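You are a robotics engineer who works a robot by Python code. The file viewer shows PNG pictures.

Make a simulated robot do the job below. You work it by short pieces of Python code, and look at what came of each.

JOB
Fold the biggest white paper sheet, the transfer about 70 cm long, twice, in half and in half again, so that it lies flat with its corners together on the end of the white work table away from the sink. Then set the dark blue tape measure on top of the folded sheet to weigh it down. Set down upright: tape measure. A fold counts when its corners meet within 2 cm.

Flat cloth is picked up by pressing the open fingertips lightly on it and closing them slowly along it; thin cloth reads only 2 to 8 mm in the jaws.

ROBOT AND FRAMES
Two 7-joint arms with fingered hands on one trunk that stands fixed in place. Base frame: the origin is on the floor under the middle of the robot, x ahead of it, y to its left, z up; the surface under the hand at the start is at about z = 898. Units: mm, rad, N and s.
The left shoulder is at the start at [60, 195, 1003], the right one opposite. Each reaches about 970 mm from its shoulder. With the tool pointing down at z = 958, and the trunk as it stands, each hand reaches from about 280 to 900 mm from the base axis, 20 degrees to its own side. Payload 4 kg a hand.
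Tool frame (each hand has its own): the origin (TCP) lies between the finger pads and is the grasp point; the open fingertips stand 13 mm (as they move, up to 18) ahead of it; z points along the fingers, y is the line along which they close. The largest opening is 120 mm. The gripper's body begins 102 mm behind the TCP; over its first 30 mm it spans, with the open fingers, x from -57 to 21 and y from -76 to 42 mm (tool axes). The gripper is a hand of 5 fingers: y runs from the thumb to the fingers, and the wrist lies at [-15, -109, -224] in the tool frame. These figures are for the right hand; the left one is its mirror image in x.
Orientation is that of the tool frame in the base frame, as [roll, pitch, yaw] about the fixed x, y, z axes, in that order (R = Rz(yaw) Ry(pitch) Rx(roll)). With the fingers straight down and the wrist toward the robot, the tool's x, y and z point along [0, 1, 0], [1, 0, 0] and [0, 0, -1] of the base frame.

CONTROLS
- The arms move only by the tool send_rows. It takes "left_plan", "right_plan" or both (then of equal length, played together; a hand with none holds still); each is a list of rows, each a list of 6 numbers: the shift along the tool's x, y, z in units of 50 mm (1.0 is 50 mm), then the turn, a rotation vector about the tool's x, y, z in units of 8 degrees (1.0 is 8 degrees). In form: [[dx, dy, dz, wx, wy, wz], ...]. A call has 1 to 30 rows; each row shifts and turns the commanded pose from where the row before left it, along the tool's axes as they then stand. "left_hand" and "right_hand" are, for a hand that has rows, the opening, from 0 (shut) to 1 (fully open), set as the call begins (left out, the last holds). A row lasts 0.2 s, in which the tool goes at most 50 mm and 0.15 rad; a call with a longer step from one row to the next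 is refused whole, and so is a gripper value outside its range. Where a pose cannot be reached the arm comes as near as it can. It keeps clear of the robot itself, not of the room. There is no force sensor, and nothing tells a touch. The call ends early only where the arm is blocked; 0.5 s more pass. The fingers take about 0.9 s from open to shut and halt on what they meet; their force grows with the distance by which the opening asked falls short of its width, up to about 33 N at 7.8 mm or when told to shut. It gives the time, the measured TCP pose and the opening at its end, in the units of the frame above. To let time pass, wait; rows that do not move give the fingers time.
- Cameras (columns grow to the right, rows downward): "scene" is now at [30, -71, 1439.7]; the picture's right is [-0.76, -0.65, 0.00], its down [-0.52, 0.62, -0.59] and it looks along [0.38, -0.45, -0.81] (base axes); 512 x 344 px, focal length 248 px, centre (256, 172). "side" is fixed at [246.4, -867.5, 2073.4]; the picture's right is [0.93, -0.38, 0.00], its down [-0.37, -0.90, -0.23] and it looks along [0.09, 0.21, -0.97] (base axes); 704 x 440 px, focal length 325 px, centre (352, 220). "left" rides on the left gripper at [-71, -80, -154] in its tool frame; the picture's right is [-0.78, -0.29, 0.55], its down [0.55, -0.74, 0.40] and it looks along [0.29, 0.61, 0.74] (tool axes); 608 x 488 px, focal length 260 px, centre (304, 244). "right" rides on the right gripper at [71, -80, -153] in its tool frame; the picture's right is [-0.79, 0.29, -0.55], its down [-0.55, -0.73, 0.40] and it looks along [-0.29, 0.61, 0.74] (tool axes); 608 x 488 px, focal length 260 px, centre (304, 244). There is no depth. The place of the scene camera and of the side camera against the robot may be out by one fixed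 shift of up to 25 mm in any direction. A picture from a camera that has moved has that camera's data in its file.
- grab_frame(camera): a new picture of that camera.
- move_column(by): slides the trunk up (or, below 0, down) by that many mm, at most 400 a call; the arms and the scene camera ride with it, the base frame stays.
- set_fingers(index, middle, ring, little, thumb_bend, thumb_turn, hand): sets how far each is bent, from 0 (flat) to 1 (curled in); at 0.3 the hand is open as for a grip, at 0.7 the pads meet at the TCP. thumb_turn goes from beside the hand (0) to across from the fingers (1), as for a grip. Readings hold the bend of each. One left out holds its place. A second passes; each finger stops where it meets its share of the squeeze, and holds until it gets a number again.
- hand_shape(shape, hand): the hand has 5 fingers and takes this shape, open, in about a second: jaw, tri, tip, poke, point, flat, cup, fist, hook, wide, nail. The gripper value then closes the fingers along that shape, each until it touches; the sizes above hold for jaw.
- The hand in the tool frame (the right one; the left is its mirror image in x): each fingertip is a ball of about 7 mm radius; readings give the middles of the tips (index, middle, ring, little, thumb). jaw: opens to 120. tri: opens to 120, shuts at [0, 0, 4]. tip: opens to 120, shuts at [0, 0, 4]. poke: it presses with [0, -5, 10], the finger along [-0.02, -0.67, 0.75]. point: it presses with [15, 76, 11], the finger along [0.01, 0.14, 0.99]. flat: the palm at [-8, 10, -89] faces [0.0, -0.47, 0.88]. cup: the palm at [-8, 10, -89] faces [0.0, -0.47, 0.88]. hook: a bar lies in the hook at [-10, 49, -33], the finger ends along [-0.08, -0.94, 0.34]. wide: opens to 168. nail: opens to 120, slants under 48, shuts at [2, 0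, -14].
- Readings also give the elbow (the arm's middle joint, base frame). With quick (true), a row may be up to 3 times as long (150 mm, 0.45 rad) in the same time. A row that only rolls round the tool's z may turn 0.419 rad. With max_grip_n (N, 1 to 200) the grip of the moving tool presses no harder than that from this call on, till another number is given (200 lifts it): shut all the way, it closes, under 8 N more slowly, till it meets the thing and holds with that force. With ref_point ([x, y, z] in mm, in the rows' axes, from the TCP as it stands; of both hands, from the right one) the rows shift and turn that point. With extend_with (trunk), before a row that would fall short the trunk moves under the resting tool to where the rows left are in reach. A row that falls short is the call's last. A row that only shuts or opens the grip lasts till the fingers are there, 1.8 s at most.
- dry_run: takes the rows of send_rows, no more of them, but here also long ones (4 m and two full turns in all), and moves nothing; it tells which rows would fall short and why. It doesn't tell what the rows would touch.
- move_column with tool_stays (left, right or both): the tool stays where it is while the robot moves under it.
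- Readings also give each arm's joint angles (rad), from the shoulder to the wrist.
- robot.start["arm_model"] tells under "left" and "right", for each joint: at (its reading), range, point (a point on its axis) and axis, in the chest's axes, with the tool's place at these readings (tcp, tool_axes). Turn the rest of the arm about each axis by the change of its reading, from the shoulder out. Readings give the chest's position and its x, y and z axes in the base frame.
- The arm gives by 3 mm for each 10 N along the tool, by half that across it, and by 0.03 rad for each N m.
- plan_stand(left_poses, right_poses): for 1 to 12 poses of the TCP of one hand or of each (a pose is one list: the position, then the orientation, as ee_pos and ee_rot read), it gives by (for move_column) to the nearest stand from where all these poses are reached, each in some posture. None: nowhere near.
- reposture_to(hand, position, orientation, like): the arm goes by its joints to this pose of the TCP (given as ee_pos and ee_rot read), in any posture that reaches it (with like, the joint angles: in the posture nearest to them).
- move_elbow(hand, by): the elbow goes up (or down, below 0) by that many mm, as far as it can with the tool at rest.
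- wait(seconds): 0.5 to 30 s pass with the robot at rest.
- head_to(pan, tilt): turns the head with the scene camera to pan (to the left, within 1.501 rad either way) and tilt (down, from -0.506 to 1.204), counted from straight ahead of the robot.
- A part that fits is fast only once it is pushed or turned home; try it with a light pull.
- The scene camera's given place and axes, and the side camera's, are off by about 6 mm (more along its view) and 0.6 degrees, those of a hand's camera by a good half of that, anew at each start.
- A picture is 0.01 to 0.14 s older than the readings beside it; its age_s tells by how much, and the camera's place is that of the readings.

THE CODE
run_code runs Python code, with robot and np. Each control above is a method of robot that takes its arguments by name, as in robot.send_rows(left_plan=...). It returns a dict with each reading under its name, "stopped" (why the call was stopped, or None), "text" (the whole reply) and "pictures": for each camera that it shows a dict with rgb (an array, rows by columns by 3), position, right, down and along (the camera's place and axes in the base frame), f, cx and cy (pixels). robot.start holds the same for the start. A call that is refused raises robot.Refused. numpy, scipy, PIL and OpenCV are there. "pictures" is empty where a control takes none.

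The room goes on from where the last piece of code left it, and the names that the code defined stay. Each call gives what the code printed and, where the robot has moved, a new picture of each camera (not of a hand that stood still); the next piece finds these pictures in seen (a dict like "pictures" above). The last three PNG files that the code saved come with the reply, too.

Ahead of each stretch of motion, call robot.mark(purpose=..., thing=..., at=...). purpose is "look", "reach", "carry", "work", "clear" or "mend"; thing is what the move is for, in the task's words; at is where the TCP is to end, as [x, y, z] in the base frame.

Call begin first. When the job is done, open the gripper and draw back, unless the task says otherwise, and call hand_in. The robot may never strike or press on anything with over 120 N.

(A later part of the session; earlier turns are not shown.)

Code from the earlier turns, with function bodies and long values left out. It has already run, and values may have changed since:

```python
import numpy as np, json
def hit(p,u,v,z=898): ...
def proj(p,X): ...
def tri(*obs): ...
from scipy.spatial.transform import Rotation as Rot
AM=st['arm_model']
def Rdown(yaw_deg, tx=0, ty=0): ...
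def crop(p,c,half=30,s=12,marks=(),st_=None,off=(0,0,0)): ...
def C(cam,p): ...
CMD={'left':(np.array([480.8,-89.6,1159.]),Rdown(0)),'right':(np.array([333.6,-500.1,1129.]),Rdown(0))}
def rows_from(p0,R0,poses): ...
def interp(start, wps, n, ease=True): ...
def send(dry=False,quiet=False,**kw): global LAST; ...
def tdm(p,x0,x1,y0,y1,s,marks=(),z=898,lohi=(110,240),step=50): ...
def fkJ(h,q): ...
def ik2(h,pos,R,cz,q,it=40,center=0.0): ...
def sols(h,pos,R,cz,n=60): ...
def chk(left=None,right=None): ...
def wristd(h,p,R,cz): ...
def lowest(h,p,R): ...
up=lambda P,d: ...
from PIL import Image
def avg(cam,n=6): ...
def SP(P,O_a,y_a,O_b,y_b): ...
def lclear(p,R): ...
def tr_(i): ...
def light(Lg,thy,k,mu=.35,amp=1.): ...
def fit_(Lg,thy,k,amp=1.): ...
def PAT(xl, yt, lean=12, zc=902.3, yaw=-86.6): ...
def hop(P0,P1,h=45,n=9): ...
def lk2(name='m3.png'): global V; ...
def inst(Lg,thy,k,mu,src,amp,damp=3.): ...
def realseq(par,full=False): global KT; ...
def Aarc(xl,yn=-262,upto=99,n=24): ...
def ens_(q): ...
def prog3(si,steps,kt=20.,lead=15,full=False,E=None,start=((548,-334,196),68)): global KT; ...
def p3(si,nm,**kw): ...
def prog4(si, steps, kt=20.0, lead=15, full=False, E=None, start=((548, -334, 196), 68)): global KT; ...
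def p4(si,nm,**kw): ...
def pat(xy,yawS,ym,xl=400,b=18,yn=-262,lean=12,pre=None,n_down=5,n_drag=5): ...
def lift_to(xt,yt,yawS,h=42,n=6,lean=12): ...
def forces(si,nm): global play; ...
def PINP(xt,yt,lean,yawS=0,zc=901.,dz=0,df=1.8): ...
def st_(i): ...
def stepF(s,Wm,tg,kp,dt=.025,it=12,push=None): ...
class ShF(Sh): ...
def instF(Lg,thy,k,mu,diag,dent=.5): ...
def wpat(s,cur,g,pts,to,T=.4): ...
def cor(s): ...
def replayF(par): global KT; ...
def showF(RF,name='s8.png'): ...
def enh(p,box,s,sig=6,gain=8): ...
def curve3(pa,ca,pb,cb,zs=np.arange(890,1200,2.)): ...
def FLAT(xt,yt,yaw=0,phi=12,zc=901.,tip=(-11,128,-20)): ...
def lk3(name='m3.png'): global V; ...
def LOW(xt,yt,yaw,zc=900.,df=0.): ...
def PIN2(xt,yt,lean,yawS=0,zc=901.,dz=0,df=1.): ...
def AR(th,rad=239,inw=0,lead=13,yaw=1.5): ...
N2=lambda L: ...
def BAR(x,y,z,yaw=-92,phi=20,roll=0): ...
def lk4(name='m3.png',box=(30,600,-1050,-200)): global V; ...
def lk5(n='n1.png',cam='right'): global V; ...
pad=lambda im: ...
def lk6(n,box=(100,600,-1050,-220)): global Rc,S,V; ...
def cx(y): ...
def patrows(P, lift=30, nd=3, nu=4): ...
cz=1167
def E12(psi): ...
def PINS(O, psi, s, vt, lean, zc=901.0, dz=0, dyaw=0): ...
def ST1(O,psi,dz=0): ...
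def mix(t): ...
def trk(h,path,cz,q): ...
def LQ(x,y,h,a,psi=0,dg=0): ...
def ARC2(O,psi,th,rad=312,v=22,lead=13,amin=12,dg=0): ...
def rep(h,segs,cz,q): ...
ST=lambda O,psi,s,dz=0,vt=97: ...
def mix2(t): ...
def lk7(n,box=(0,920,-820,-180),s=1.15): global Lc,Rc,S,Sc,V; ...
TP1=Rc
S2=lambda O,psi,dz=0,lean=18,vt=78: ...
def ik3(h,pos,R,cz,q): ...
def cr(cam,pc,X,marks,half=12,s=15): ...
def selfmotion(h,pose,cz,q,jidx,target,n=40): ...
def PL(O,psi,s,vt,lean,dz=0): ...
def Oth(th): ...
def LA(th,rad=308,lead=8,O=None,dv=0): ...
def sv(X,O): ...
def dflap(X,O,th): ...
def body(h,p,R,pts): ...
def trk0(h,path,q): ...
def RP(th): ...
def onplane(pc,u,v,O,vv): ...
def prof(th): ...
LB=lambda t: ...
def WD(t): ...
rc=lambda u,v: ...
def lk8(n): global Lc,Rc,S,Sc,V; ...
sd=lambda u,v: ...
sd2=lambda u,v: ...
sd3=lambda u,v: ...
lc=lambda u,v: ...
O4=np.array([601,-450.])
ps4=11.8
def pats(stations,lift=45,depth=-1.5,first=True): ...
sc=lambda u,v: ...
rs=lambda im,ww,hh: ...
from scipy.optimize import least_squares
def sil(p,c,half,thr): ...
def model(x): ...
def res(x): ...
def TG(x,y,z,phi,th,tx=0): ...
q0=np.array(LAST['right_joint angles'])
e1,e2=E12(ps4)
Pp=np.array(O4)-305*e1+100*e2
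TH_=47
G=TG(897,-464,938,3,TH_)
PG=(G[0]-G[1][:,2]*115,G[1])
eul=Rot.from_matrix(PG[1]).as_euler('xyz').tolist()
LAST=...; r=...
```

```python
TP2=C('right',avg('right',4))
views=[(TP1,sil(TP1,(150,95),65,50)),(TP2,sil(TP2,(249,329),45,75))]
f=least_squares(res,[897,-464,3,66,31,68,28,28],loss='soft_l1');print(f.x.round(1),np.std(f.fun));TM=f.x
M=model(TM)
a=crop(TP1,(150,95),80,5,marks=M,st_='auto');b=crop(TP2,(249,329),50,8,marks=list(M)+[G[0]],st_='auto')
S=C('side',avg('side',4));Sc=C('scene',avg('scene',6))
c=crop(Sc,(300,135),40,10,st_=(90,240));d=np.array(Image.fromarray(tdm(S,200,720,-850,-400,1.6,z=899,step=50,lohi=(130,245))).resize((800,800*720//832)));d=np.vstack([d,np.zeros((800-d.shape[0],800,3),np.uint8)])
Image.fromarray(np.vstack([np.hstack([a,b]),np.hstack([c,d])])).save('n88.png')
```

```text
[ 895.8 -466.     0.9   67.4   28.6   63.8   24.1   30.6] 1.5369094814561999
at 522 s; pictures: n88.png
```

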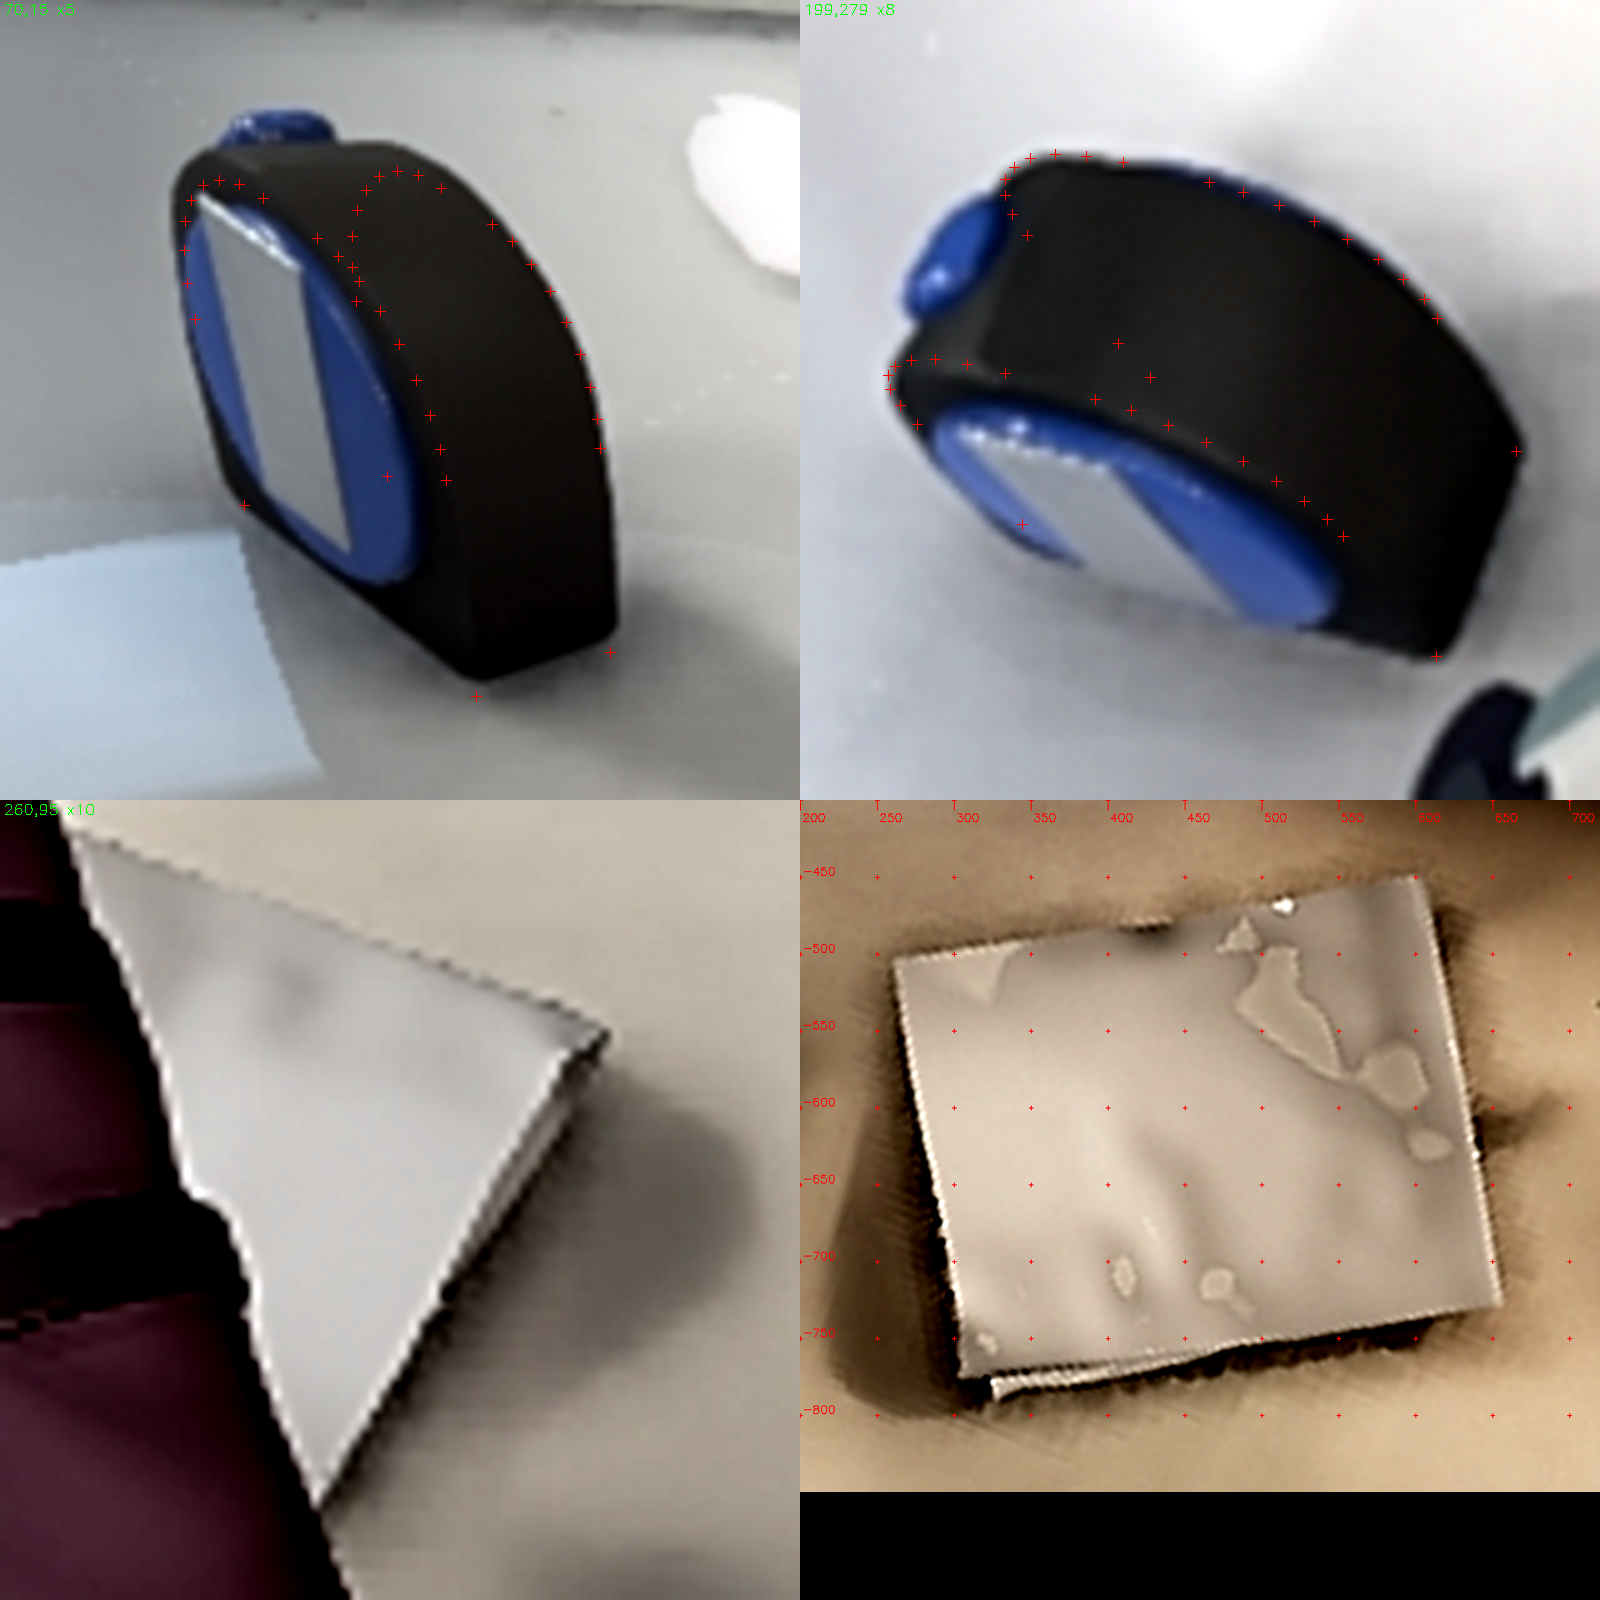

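```python
for n,a,b in [('nl',(166,151),(279,361.1)),('nr',(193.4,141),(289.5,335.3)),('ctf',(110.4,54.6),(219,333)),('ctr',(130.2,68.6),(238.1,337.8)),('cbr',(140,125.4),(254,355.5)),('cbf',(123,113.4),(235.3,350.3))]:
    print(n,*tri((TP1,*a),(TP2,*b)))
print('N',*tri((Sc,260+612/10,95+232/10),(S,356.2,263.2)))
G=TG(897,-464.5,939,2.5,TH_)
print(chk(right=interp(CMD['right'],[G],7)))
```

```text
nl [ 858.8 -451.2  905.1] [array([-0.3, -0. ]), array([ 0.2, -0.2])]
nr [ 857.7 -478.7  907.6] [array([-0.3, -0. ]), array([ 0.2, -0.2])]
ctf [ 900.4 -443.9  962.9] [array([0.2, 0.1]), array([-0.1,  0.1])]
ctr [ 879.8 -445.3  962.5] [array([-0.2, -0. ]), array([ 0.2, -0.1])]
cbr [ 881.4 -445.3  918. ] [array([0.3, 0. ]), array([-0.2,  0.1])]
cbf [ 905.2 -444.7  916.1] [array([0.1, 0. ]), array([-0.,  0.])]
N [ 300.2 -777.7  934.4] [array([0.2, 0.1]), array([ 0.2, -0.2])]
every row is in reach
at 524 s; pictures: scene, side
```

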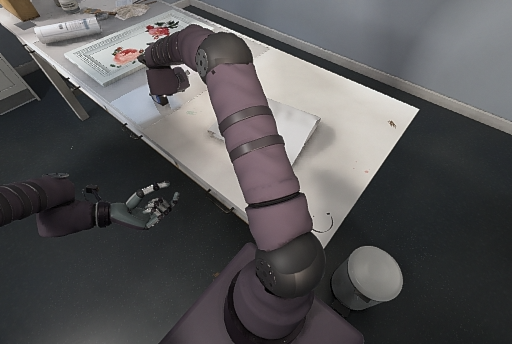

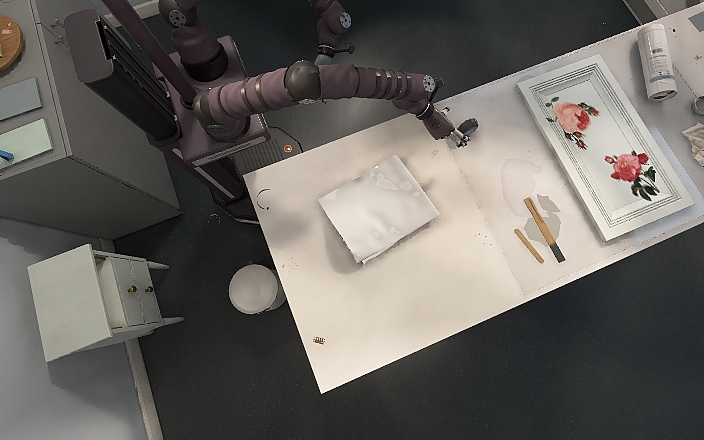

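```python
G=TG(889,-464,944,2,TH_)
robot.mark(purpose='reach',thing='dark blue tape measure',at=[889.,-464.,944.])
r=send(right=interp(CMD['right'],[G],7),right_hand=0.62)
A=C('right',avg('right',3))
r=send(right=[G],right_hand=0.0,max_grip_n=20)
print(r['right_width'],r['right_fingertips'],r['right_bend'],r['chest position'] if 'chest position' in r else '')
TP3=C('right',avg('right',3))
Image.fromarray(np.hstack([crop(A,(290,300),130,3,marks=M,st_='auto'),crop(TP3,(290,300),130,3,marks=M,st_='auto')])).save('n89.png')
```

```text
t 526.6 stopped None chest 1166.1
right [ 890.3 -463.2  943.9] err [ 1.3  0.8 -0.1] rot [-0.1 -0.2 -0. ] w 73.7 elbow [383.8, -325.5, 1223.6]
t 529.4 stopped None chest 1166.1
right [ 890.4 -463.   943.6] err [ 1.4  1.  -0.4] rot [-0.  -0.2 -0.1] w 26.0 elbow [382.9, -326.1, 1224.2]
26.0 [[9.0, 19.1, 3.3], [-9.1, 19.1, 4.0], [-23.1, -9.4, -73.6], [-37.2, -9.5, -79.2], [-0.3, -22.7, 4.0]] [0.62, 0.63, 0.99, 1.0, 0.6, 1.0] [4.2, -0.7, 1166.1]
at 529 s; pictures: scene, right, side, n89.png
```

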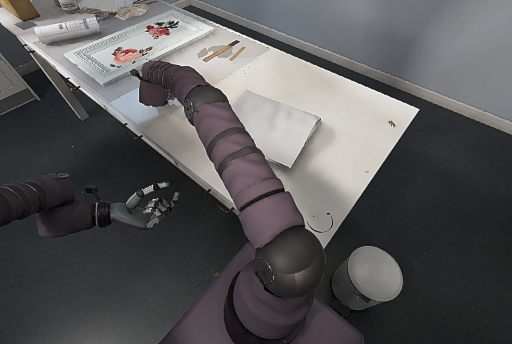

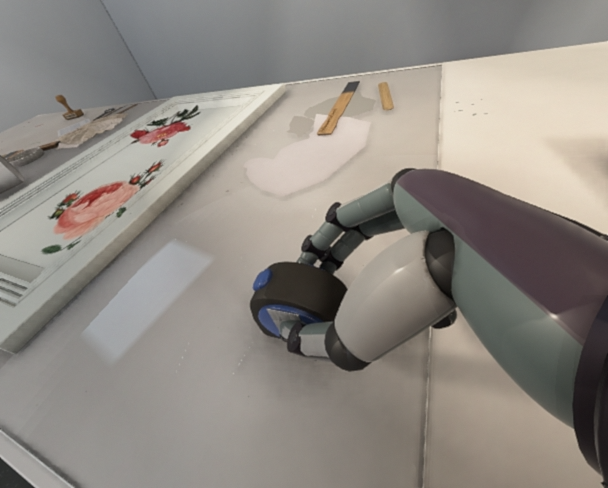

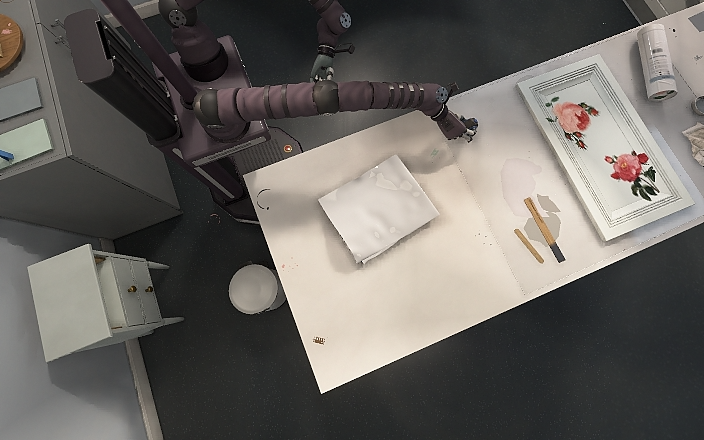

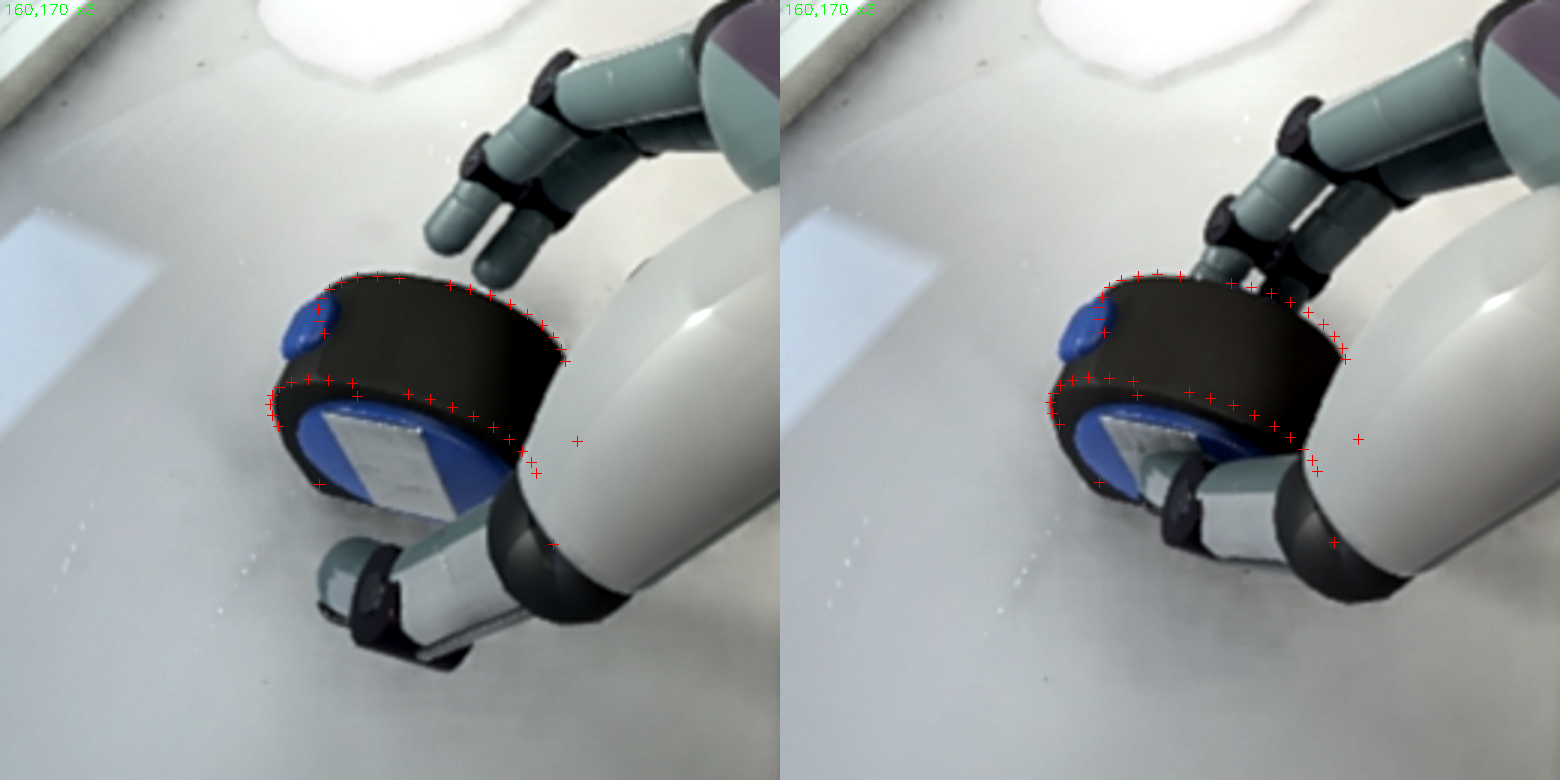

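```python
Sc=C('scene',avg('scene',12));S=C('side',avg('side',8));Lc=C('left',avg('left',6))
a=crop(Sc,(296,140),36,20,st_=(110,245))
Image.fromarray(a).save('n90.png')
b=np.hstack([crop(Sc,(290,164),10,40,st_=(110,245)),crop(Sc,(318,121),10,40,st_=(110,245))])
Image.fromarray(b).save('n91.png')
```

```text
at 529 s; pictures: n90.png, n91.png
```

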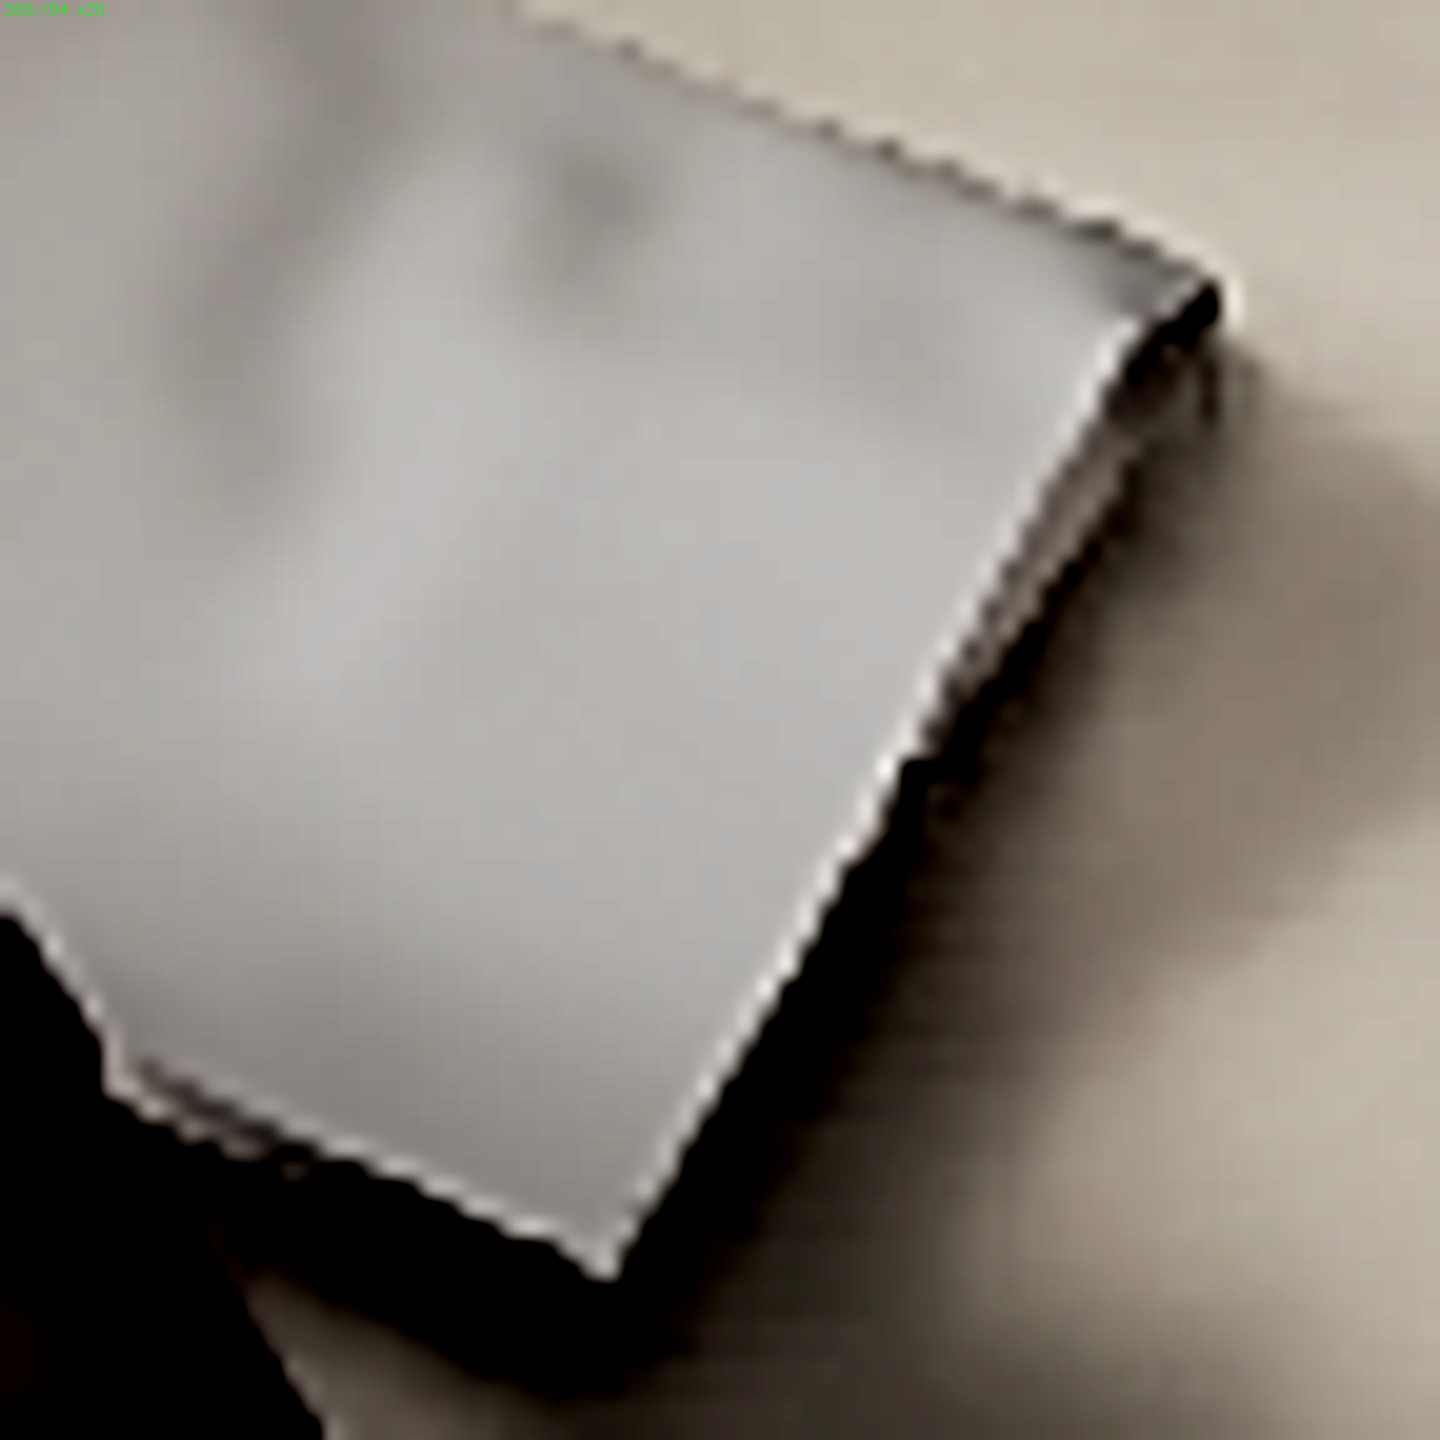

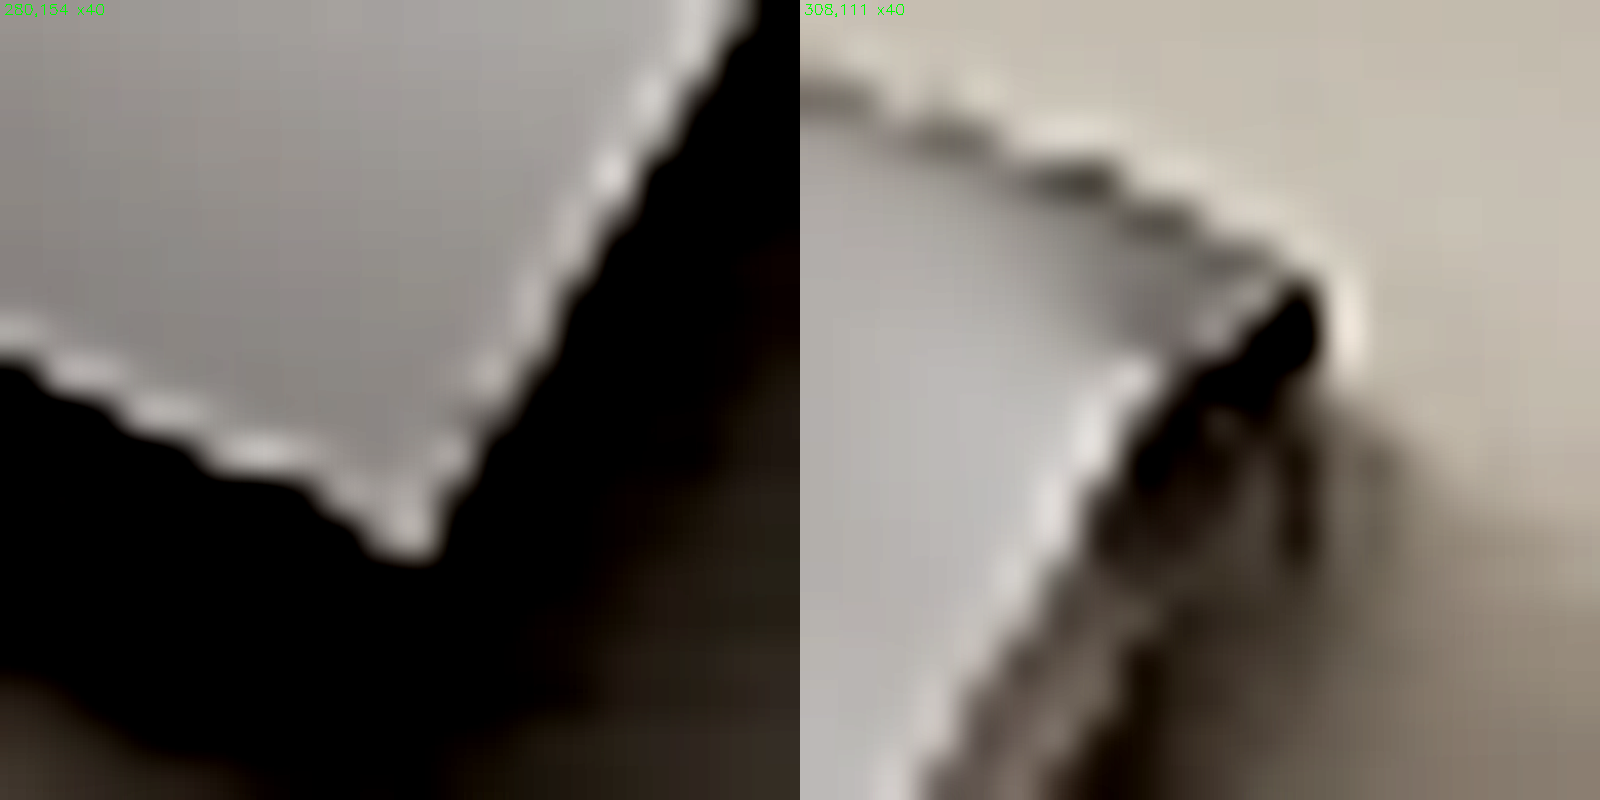

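```python
a=crop(Sc,(296,140),36,12,st_=(50,190));b=crop(Sc,(290,164),12,36,st_=(50,170))
Image.fromarray(np.hstack([a,b])).save('n92.png')
print('top',tri((Sc,290.3,168.1),(S,303+380/25,184+395/25)))
e1,e2=E12(ps4);Pp=np.array(O4)-295*e1+105*e2;print(Pp)
PLC=TG(*Pp,955,-78,TH_)
car=interp(CMD['right'],[(G[0]+[-12,0,55],G[1]),TG(620,-510,1050,-36,TH_),(PLC[0]+[25,8,85],TG(0,0,0,-75,TH_)[1]),up(PLC,45)],24)
print(chk(right=car));rows=np.array(rows_from(*CMD['right'],car));print(np.linalg.norm(rows[:,:3],axis=1).max()*50,np.radians(np.linalg.norm(rows[:,3:],axis=1).max()*8))
rep('right',[('carry',car)],cz,np.array(LAST['right_joint angles']))
```

```text
top (array([ 258.8, -512.9,  924.7]), [array([-0.6, -0.3]), array([-0.5,  0.4])])
[ 333.7 -613.1]
every row is in reach
39.78260845174215 0.08399054455891217
   carry err 0.0 margin 0.63 j4 [0.18, 0.42, -0.49, 1.94, 1.84, -1.16, 0.37] elbow [ 227. -347. 1441.] wrist [ 404. -421. 1142.]
at 529 s; pictures: scene, side, n92.png
```

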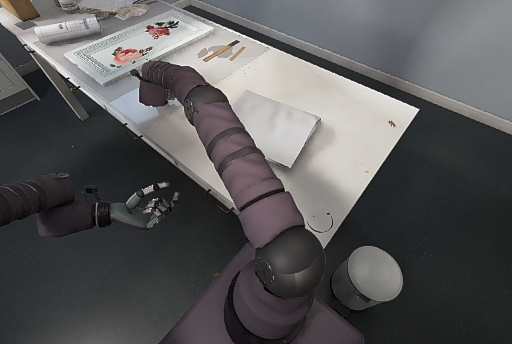

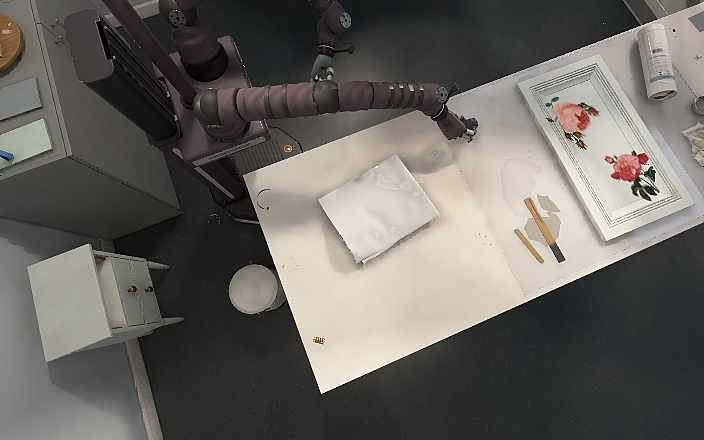

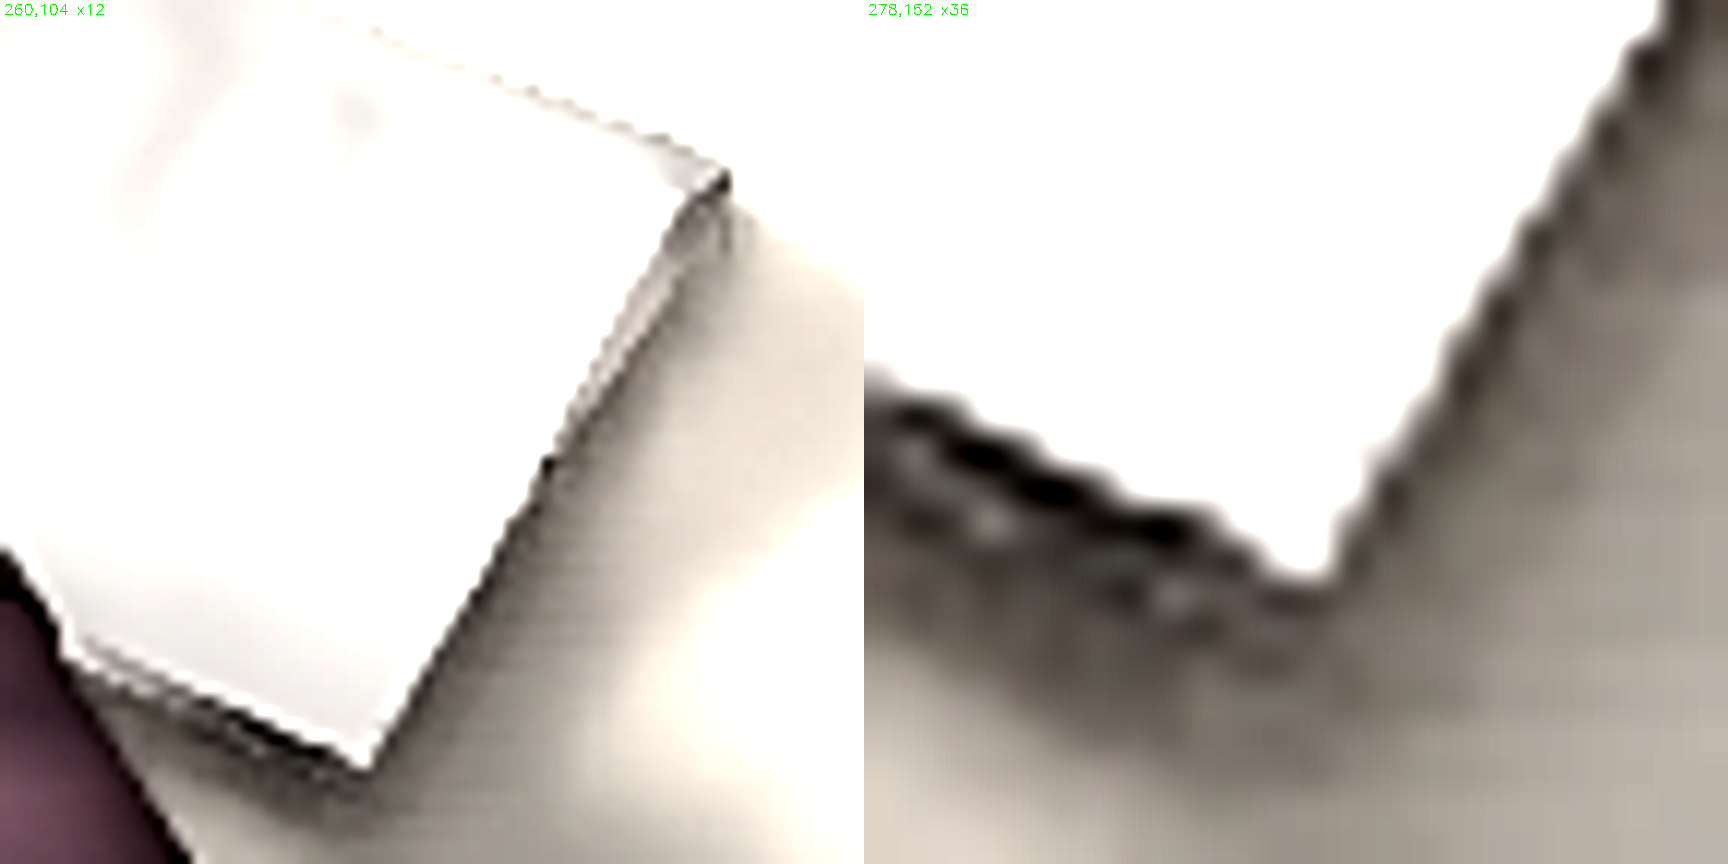

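```python
print('low',tri((Sc,289.7,170.5),(Lc,377.4,252.7)),tri((Sc,289.7,170.5),(Lc,378,254.5)))
PLC=TG(*Pp,958,-78,TH_)
robot.mark(purpose='carry',thing='dark blue tape measure onto the folded sheet',at=[float(x) for x in PLC[0]])
car=interp(CMD['right'],[(G[0]+[-12,0,55],G[1]),TG(620,-510,1050,-36,TH_),(PLC[0]+[25,8,80],TG(0,0,0,-75,TH_)[1]),up(PLC,38)],24)
car+=[up(PLC,d) for d in(26,16,8,3,0)]
r=send(right=car);print(r['right_width'],r['right_fingertips'])
lk8('n93.png')
```

```text
low (array([ 264. , -524.1,  900.2]), [array([-0.2, -1.2]), array([-1.9, -0.8])]) (array([ 264. , -523. ,  903.6]), [array([-0.2, -1.6]), array([-2.5, -1.1])])
t 535.7 stopped None chest 1166.5
right [ 332.7 -614.7  956.3] err [-1.  -1.6 -1.7] rot [-0.1 -0.1 -0.3] w 0.0 elbow [240.5, -377.1, 1413.6]
0.0 [[7.9, 5.2, 4.2], [-10.2, -0.9, 2.7], [-24.0, -5.5, -78.9], [-37.6, -7.4, -84.0], [1.1, 0.6, 2.0]]
at 536 s; pictures: scene, right, side, n93.png
```

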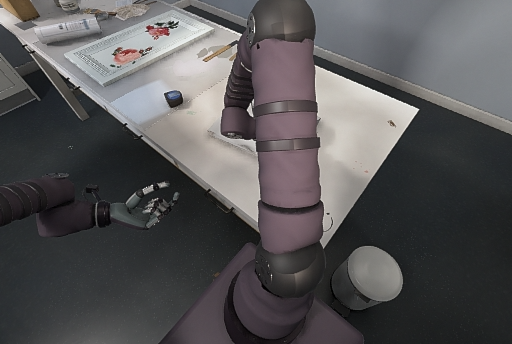

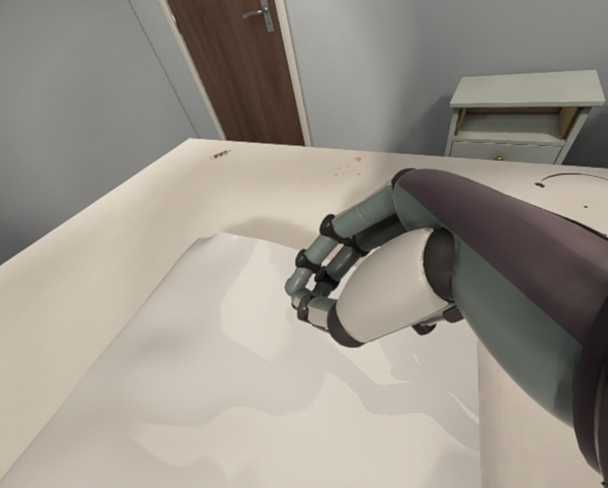

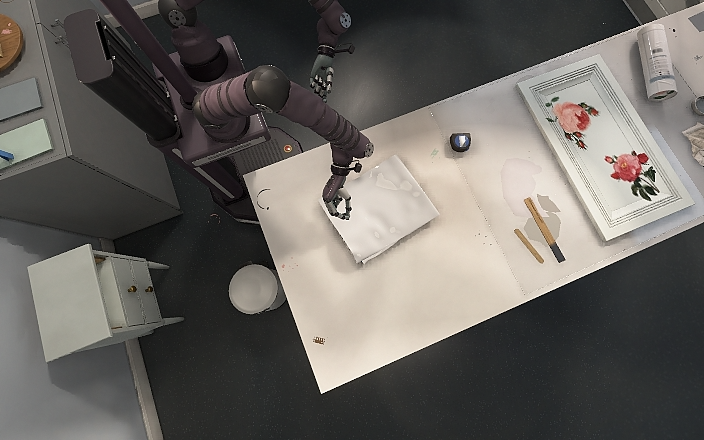

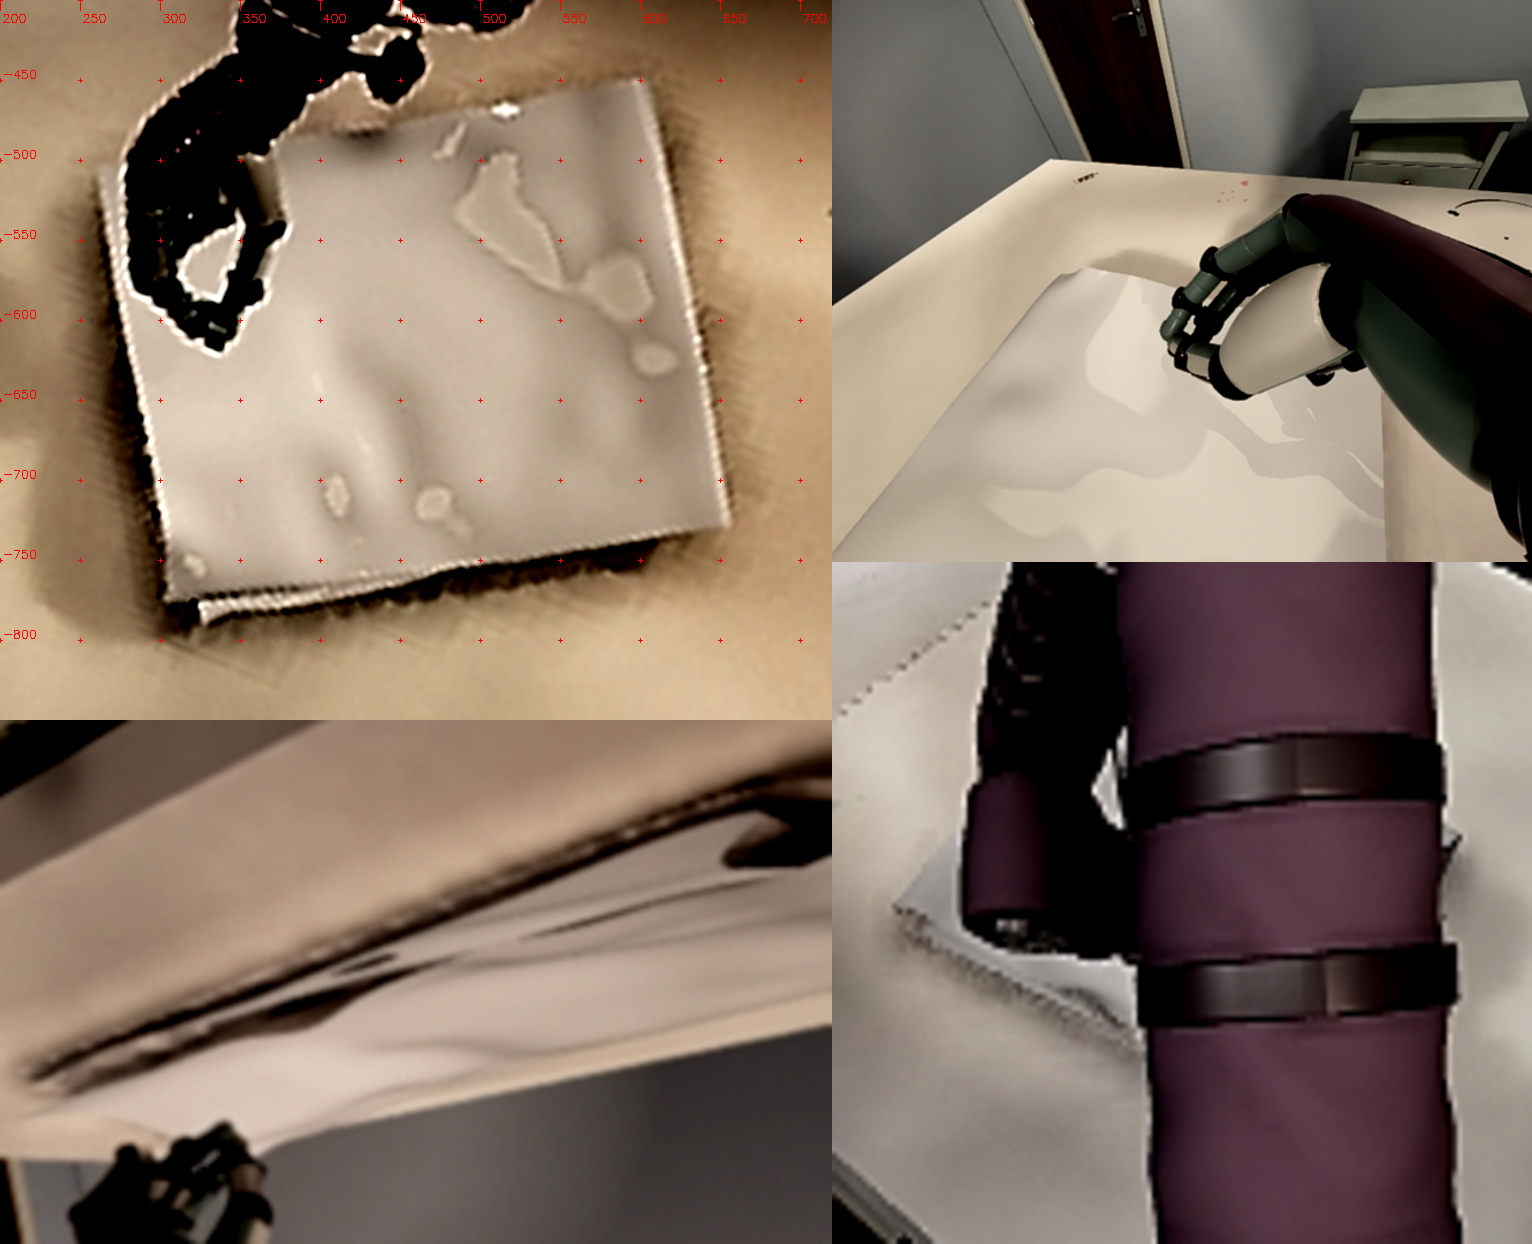

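```python
S=C('side',avg('side',12));Sc=C('scene',avg('scene',12));Lc=C('left',avg('left',6))
print(hit(S,460,141,925),hit(Sc,174,98,925),proj(Lc,[850,-505,915]))
a=crop(S,(460,141),20,20,st_='auto');b=crop(Sc,(174,98),20,20,st_='auto')
c=tdm(S,790,930,-580,-440,5.7,z=929,step=20,lohi=(0,200));c=np.array(Image.fromarray(c).resize((800,800)))
d=tdm(Sc,790,930,-580,-440,5.7,z=929,step=20,lohi=(0,200));d=np.array(Image.fromarray(d).resize((800,800)))
Image.fromarray(np.vstack([np.hstack([a,b]),np.hstack([c,d])])).save('n94.png')
print(LAST['text'])
```

```text
[ 844.1 -501.1  925. ] [ 843.8 -499.5  925. ] [1606.5 -117.8]
clock: 535.7
left_ee_pos: [429.9, -183.5, 1014.0]
left_ee_rot: [-1.317, -0.363, 2.733]
left_width: 30.0
left_shape: tip
left_bend: [0.59, 0.93, 0.95, 0.96, 0.6, 1.0]
left_fingertips: [[0.4, 23.6, 4.7], [8.6, -8.0, -56.5], [23.8, -10.2, -65.5], [38.0, -11.7, -72.8], [0.2, -23.0, 4.4]]
left_joint angles: [-0.145, 0.983, 0.23, 1.653, 0.763, 1.065, 1.258]
left_elbow: [368.6, 202.3, 1341.6]
right_ee_pos: [332.7, -614.7, 956.3]
right_ee_rot: [3.135, -0.818, -1.354]
right_width: 0.0
right_shape: tri
right_bend: [0.7, 0.72, 1.0, 1.0, 0.72, 1.0]
right_fingertips: [[7.9, 5.2, 4.2], [-10.2, -0.9, 2.7], [-24.0, -5.5, -78.9], [-37.6, -7.4, -84.0], [1.1, 0.6, 2.0]]
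right_joint angles: [0.403, 0.492, -0.262, 1.923, 1.756, -1.194, 0.475]
right_elbow: [240.5, -377.1, 1413.6]
right joints allow a turn about the tool's z of: [1.745, -6.283]
trunk travel left (down, up): [-589.0, 1.0]
chest position: [2.2, -0.2, 1166.5]
chest axes: [[1.0, 0.0, -0.0021], [0.0, 1.0, 0.0012], [0.0021, -0.0012, 1.0]]
head pan, tilt: [-0.869, 0.944]
at 536 s; pictures: n94.png
```

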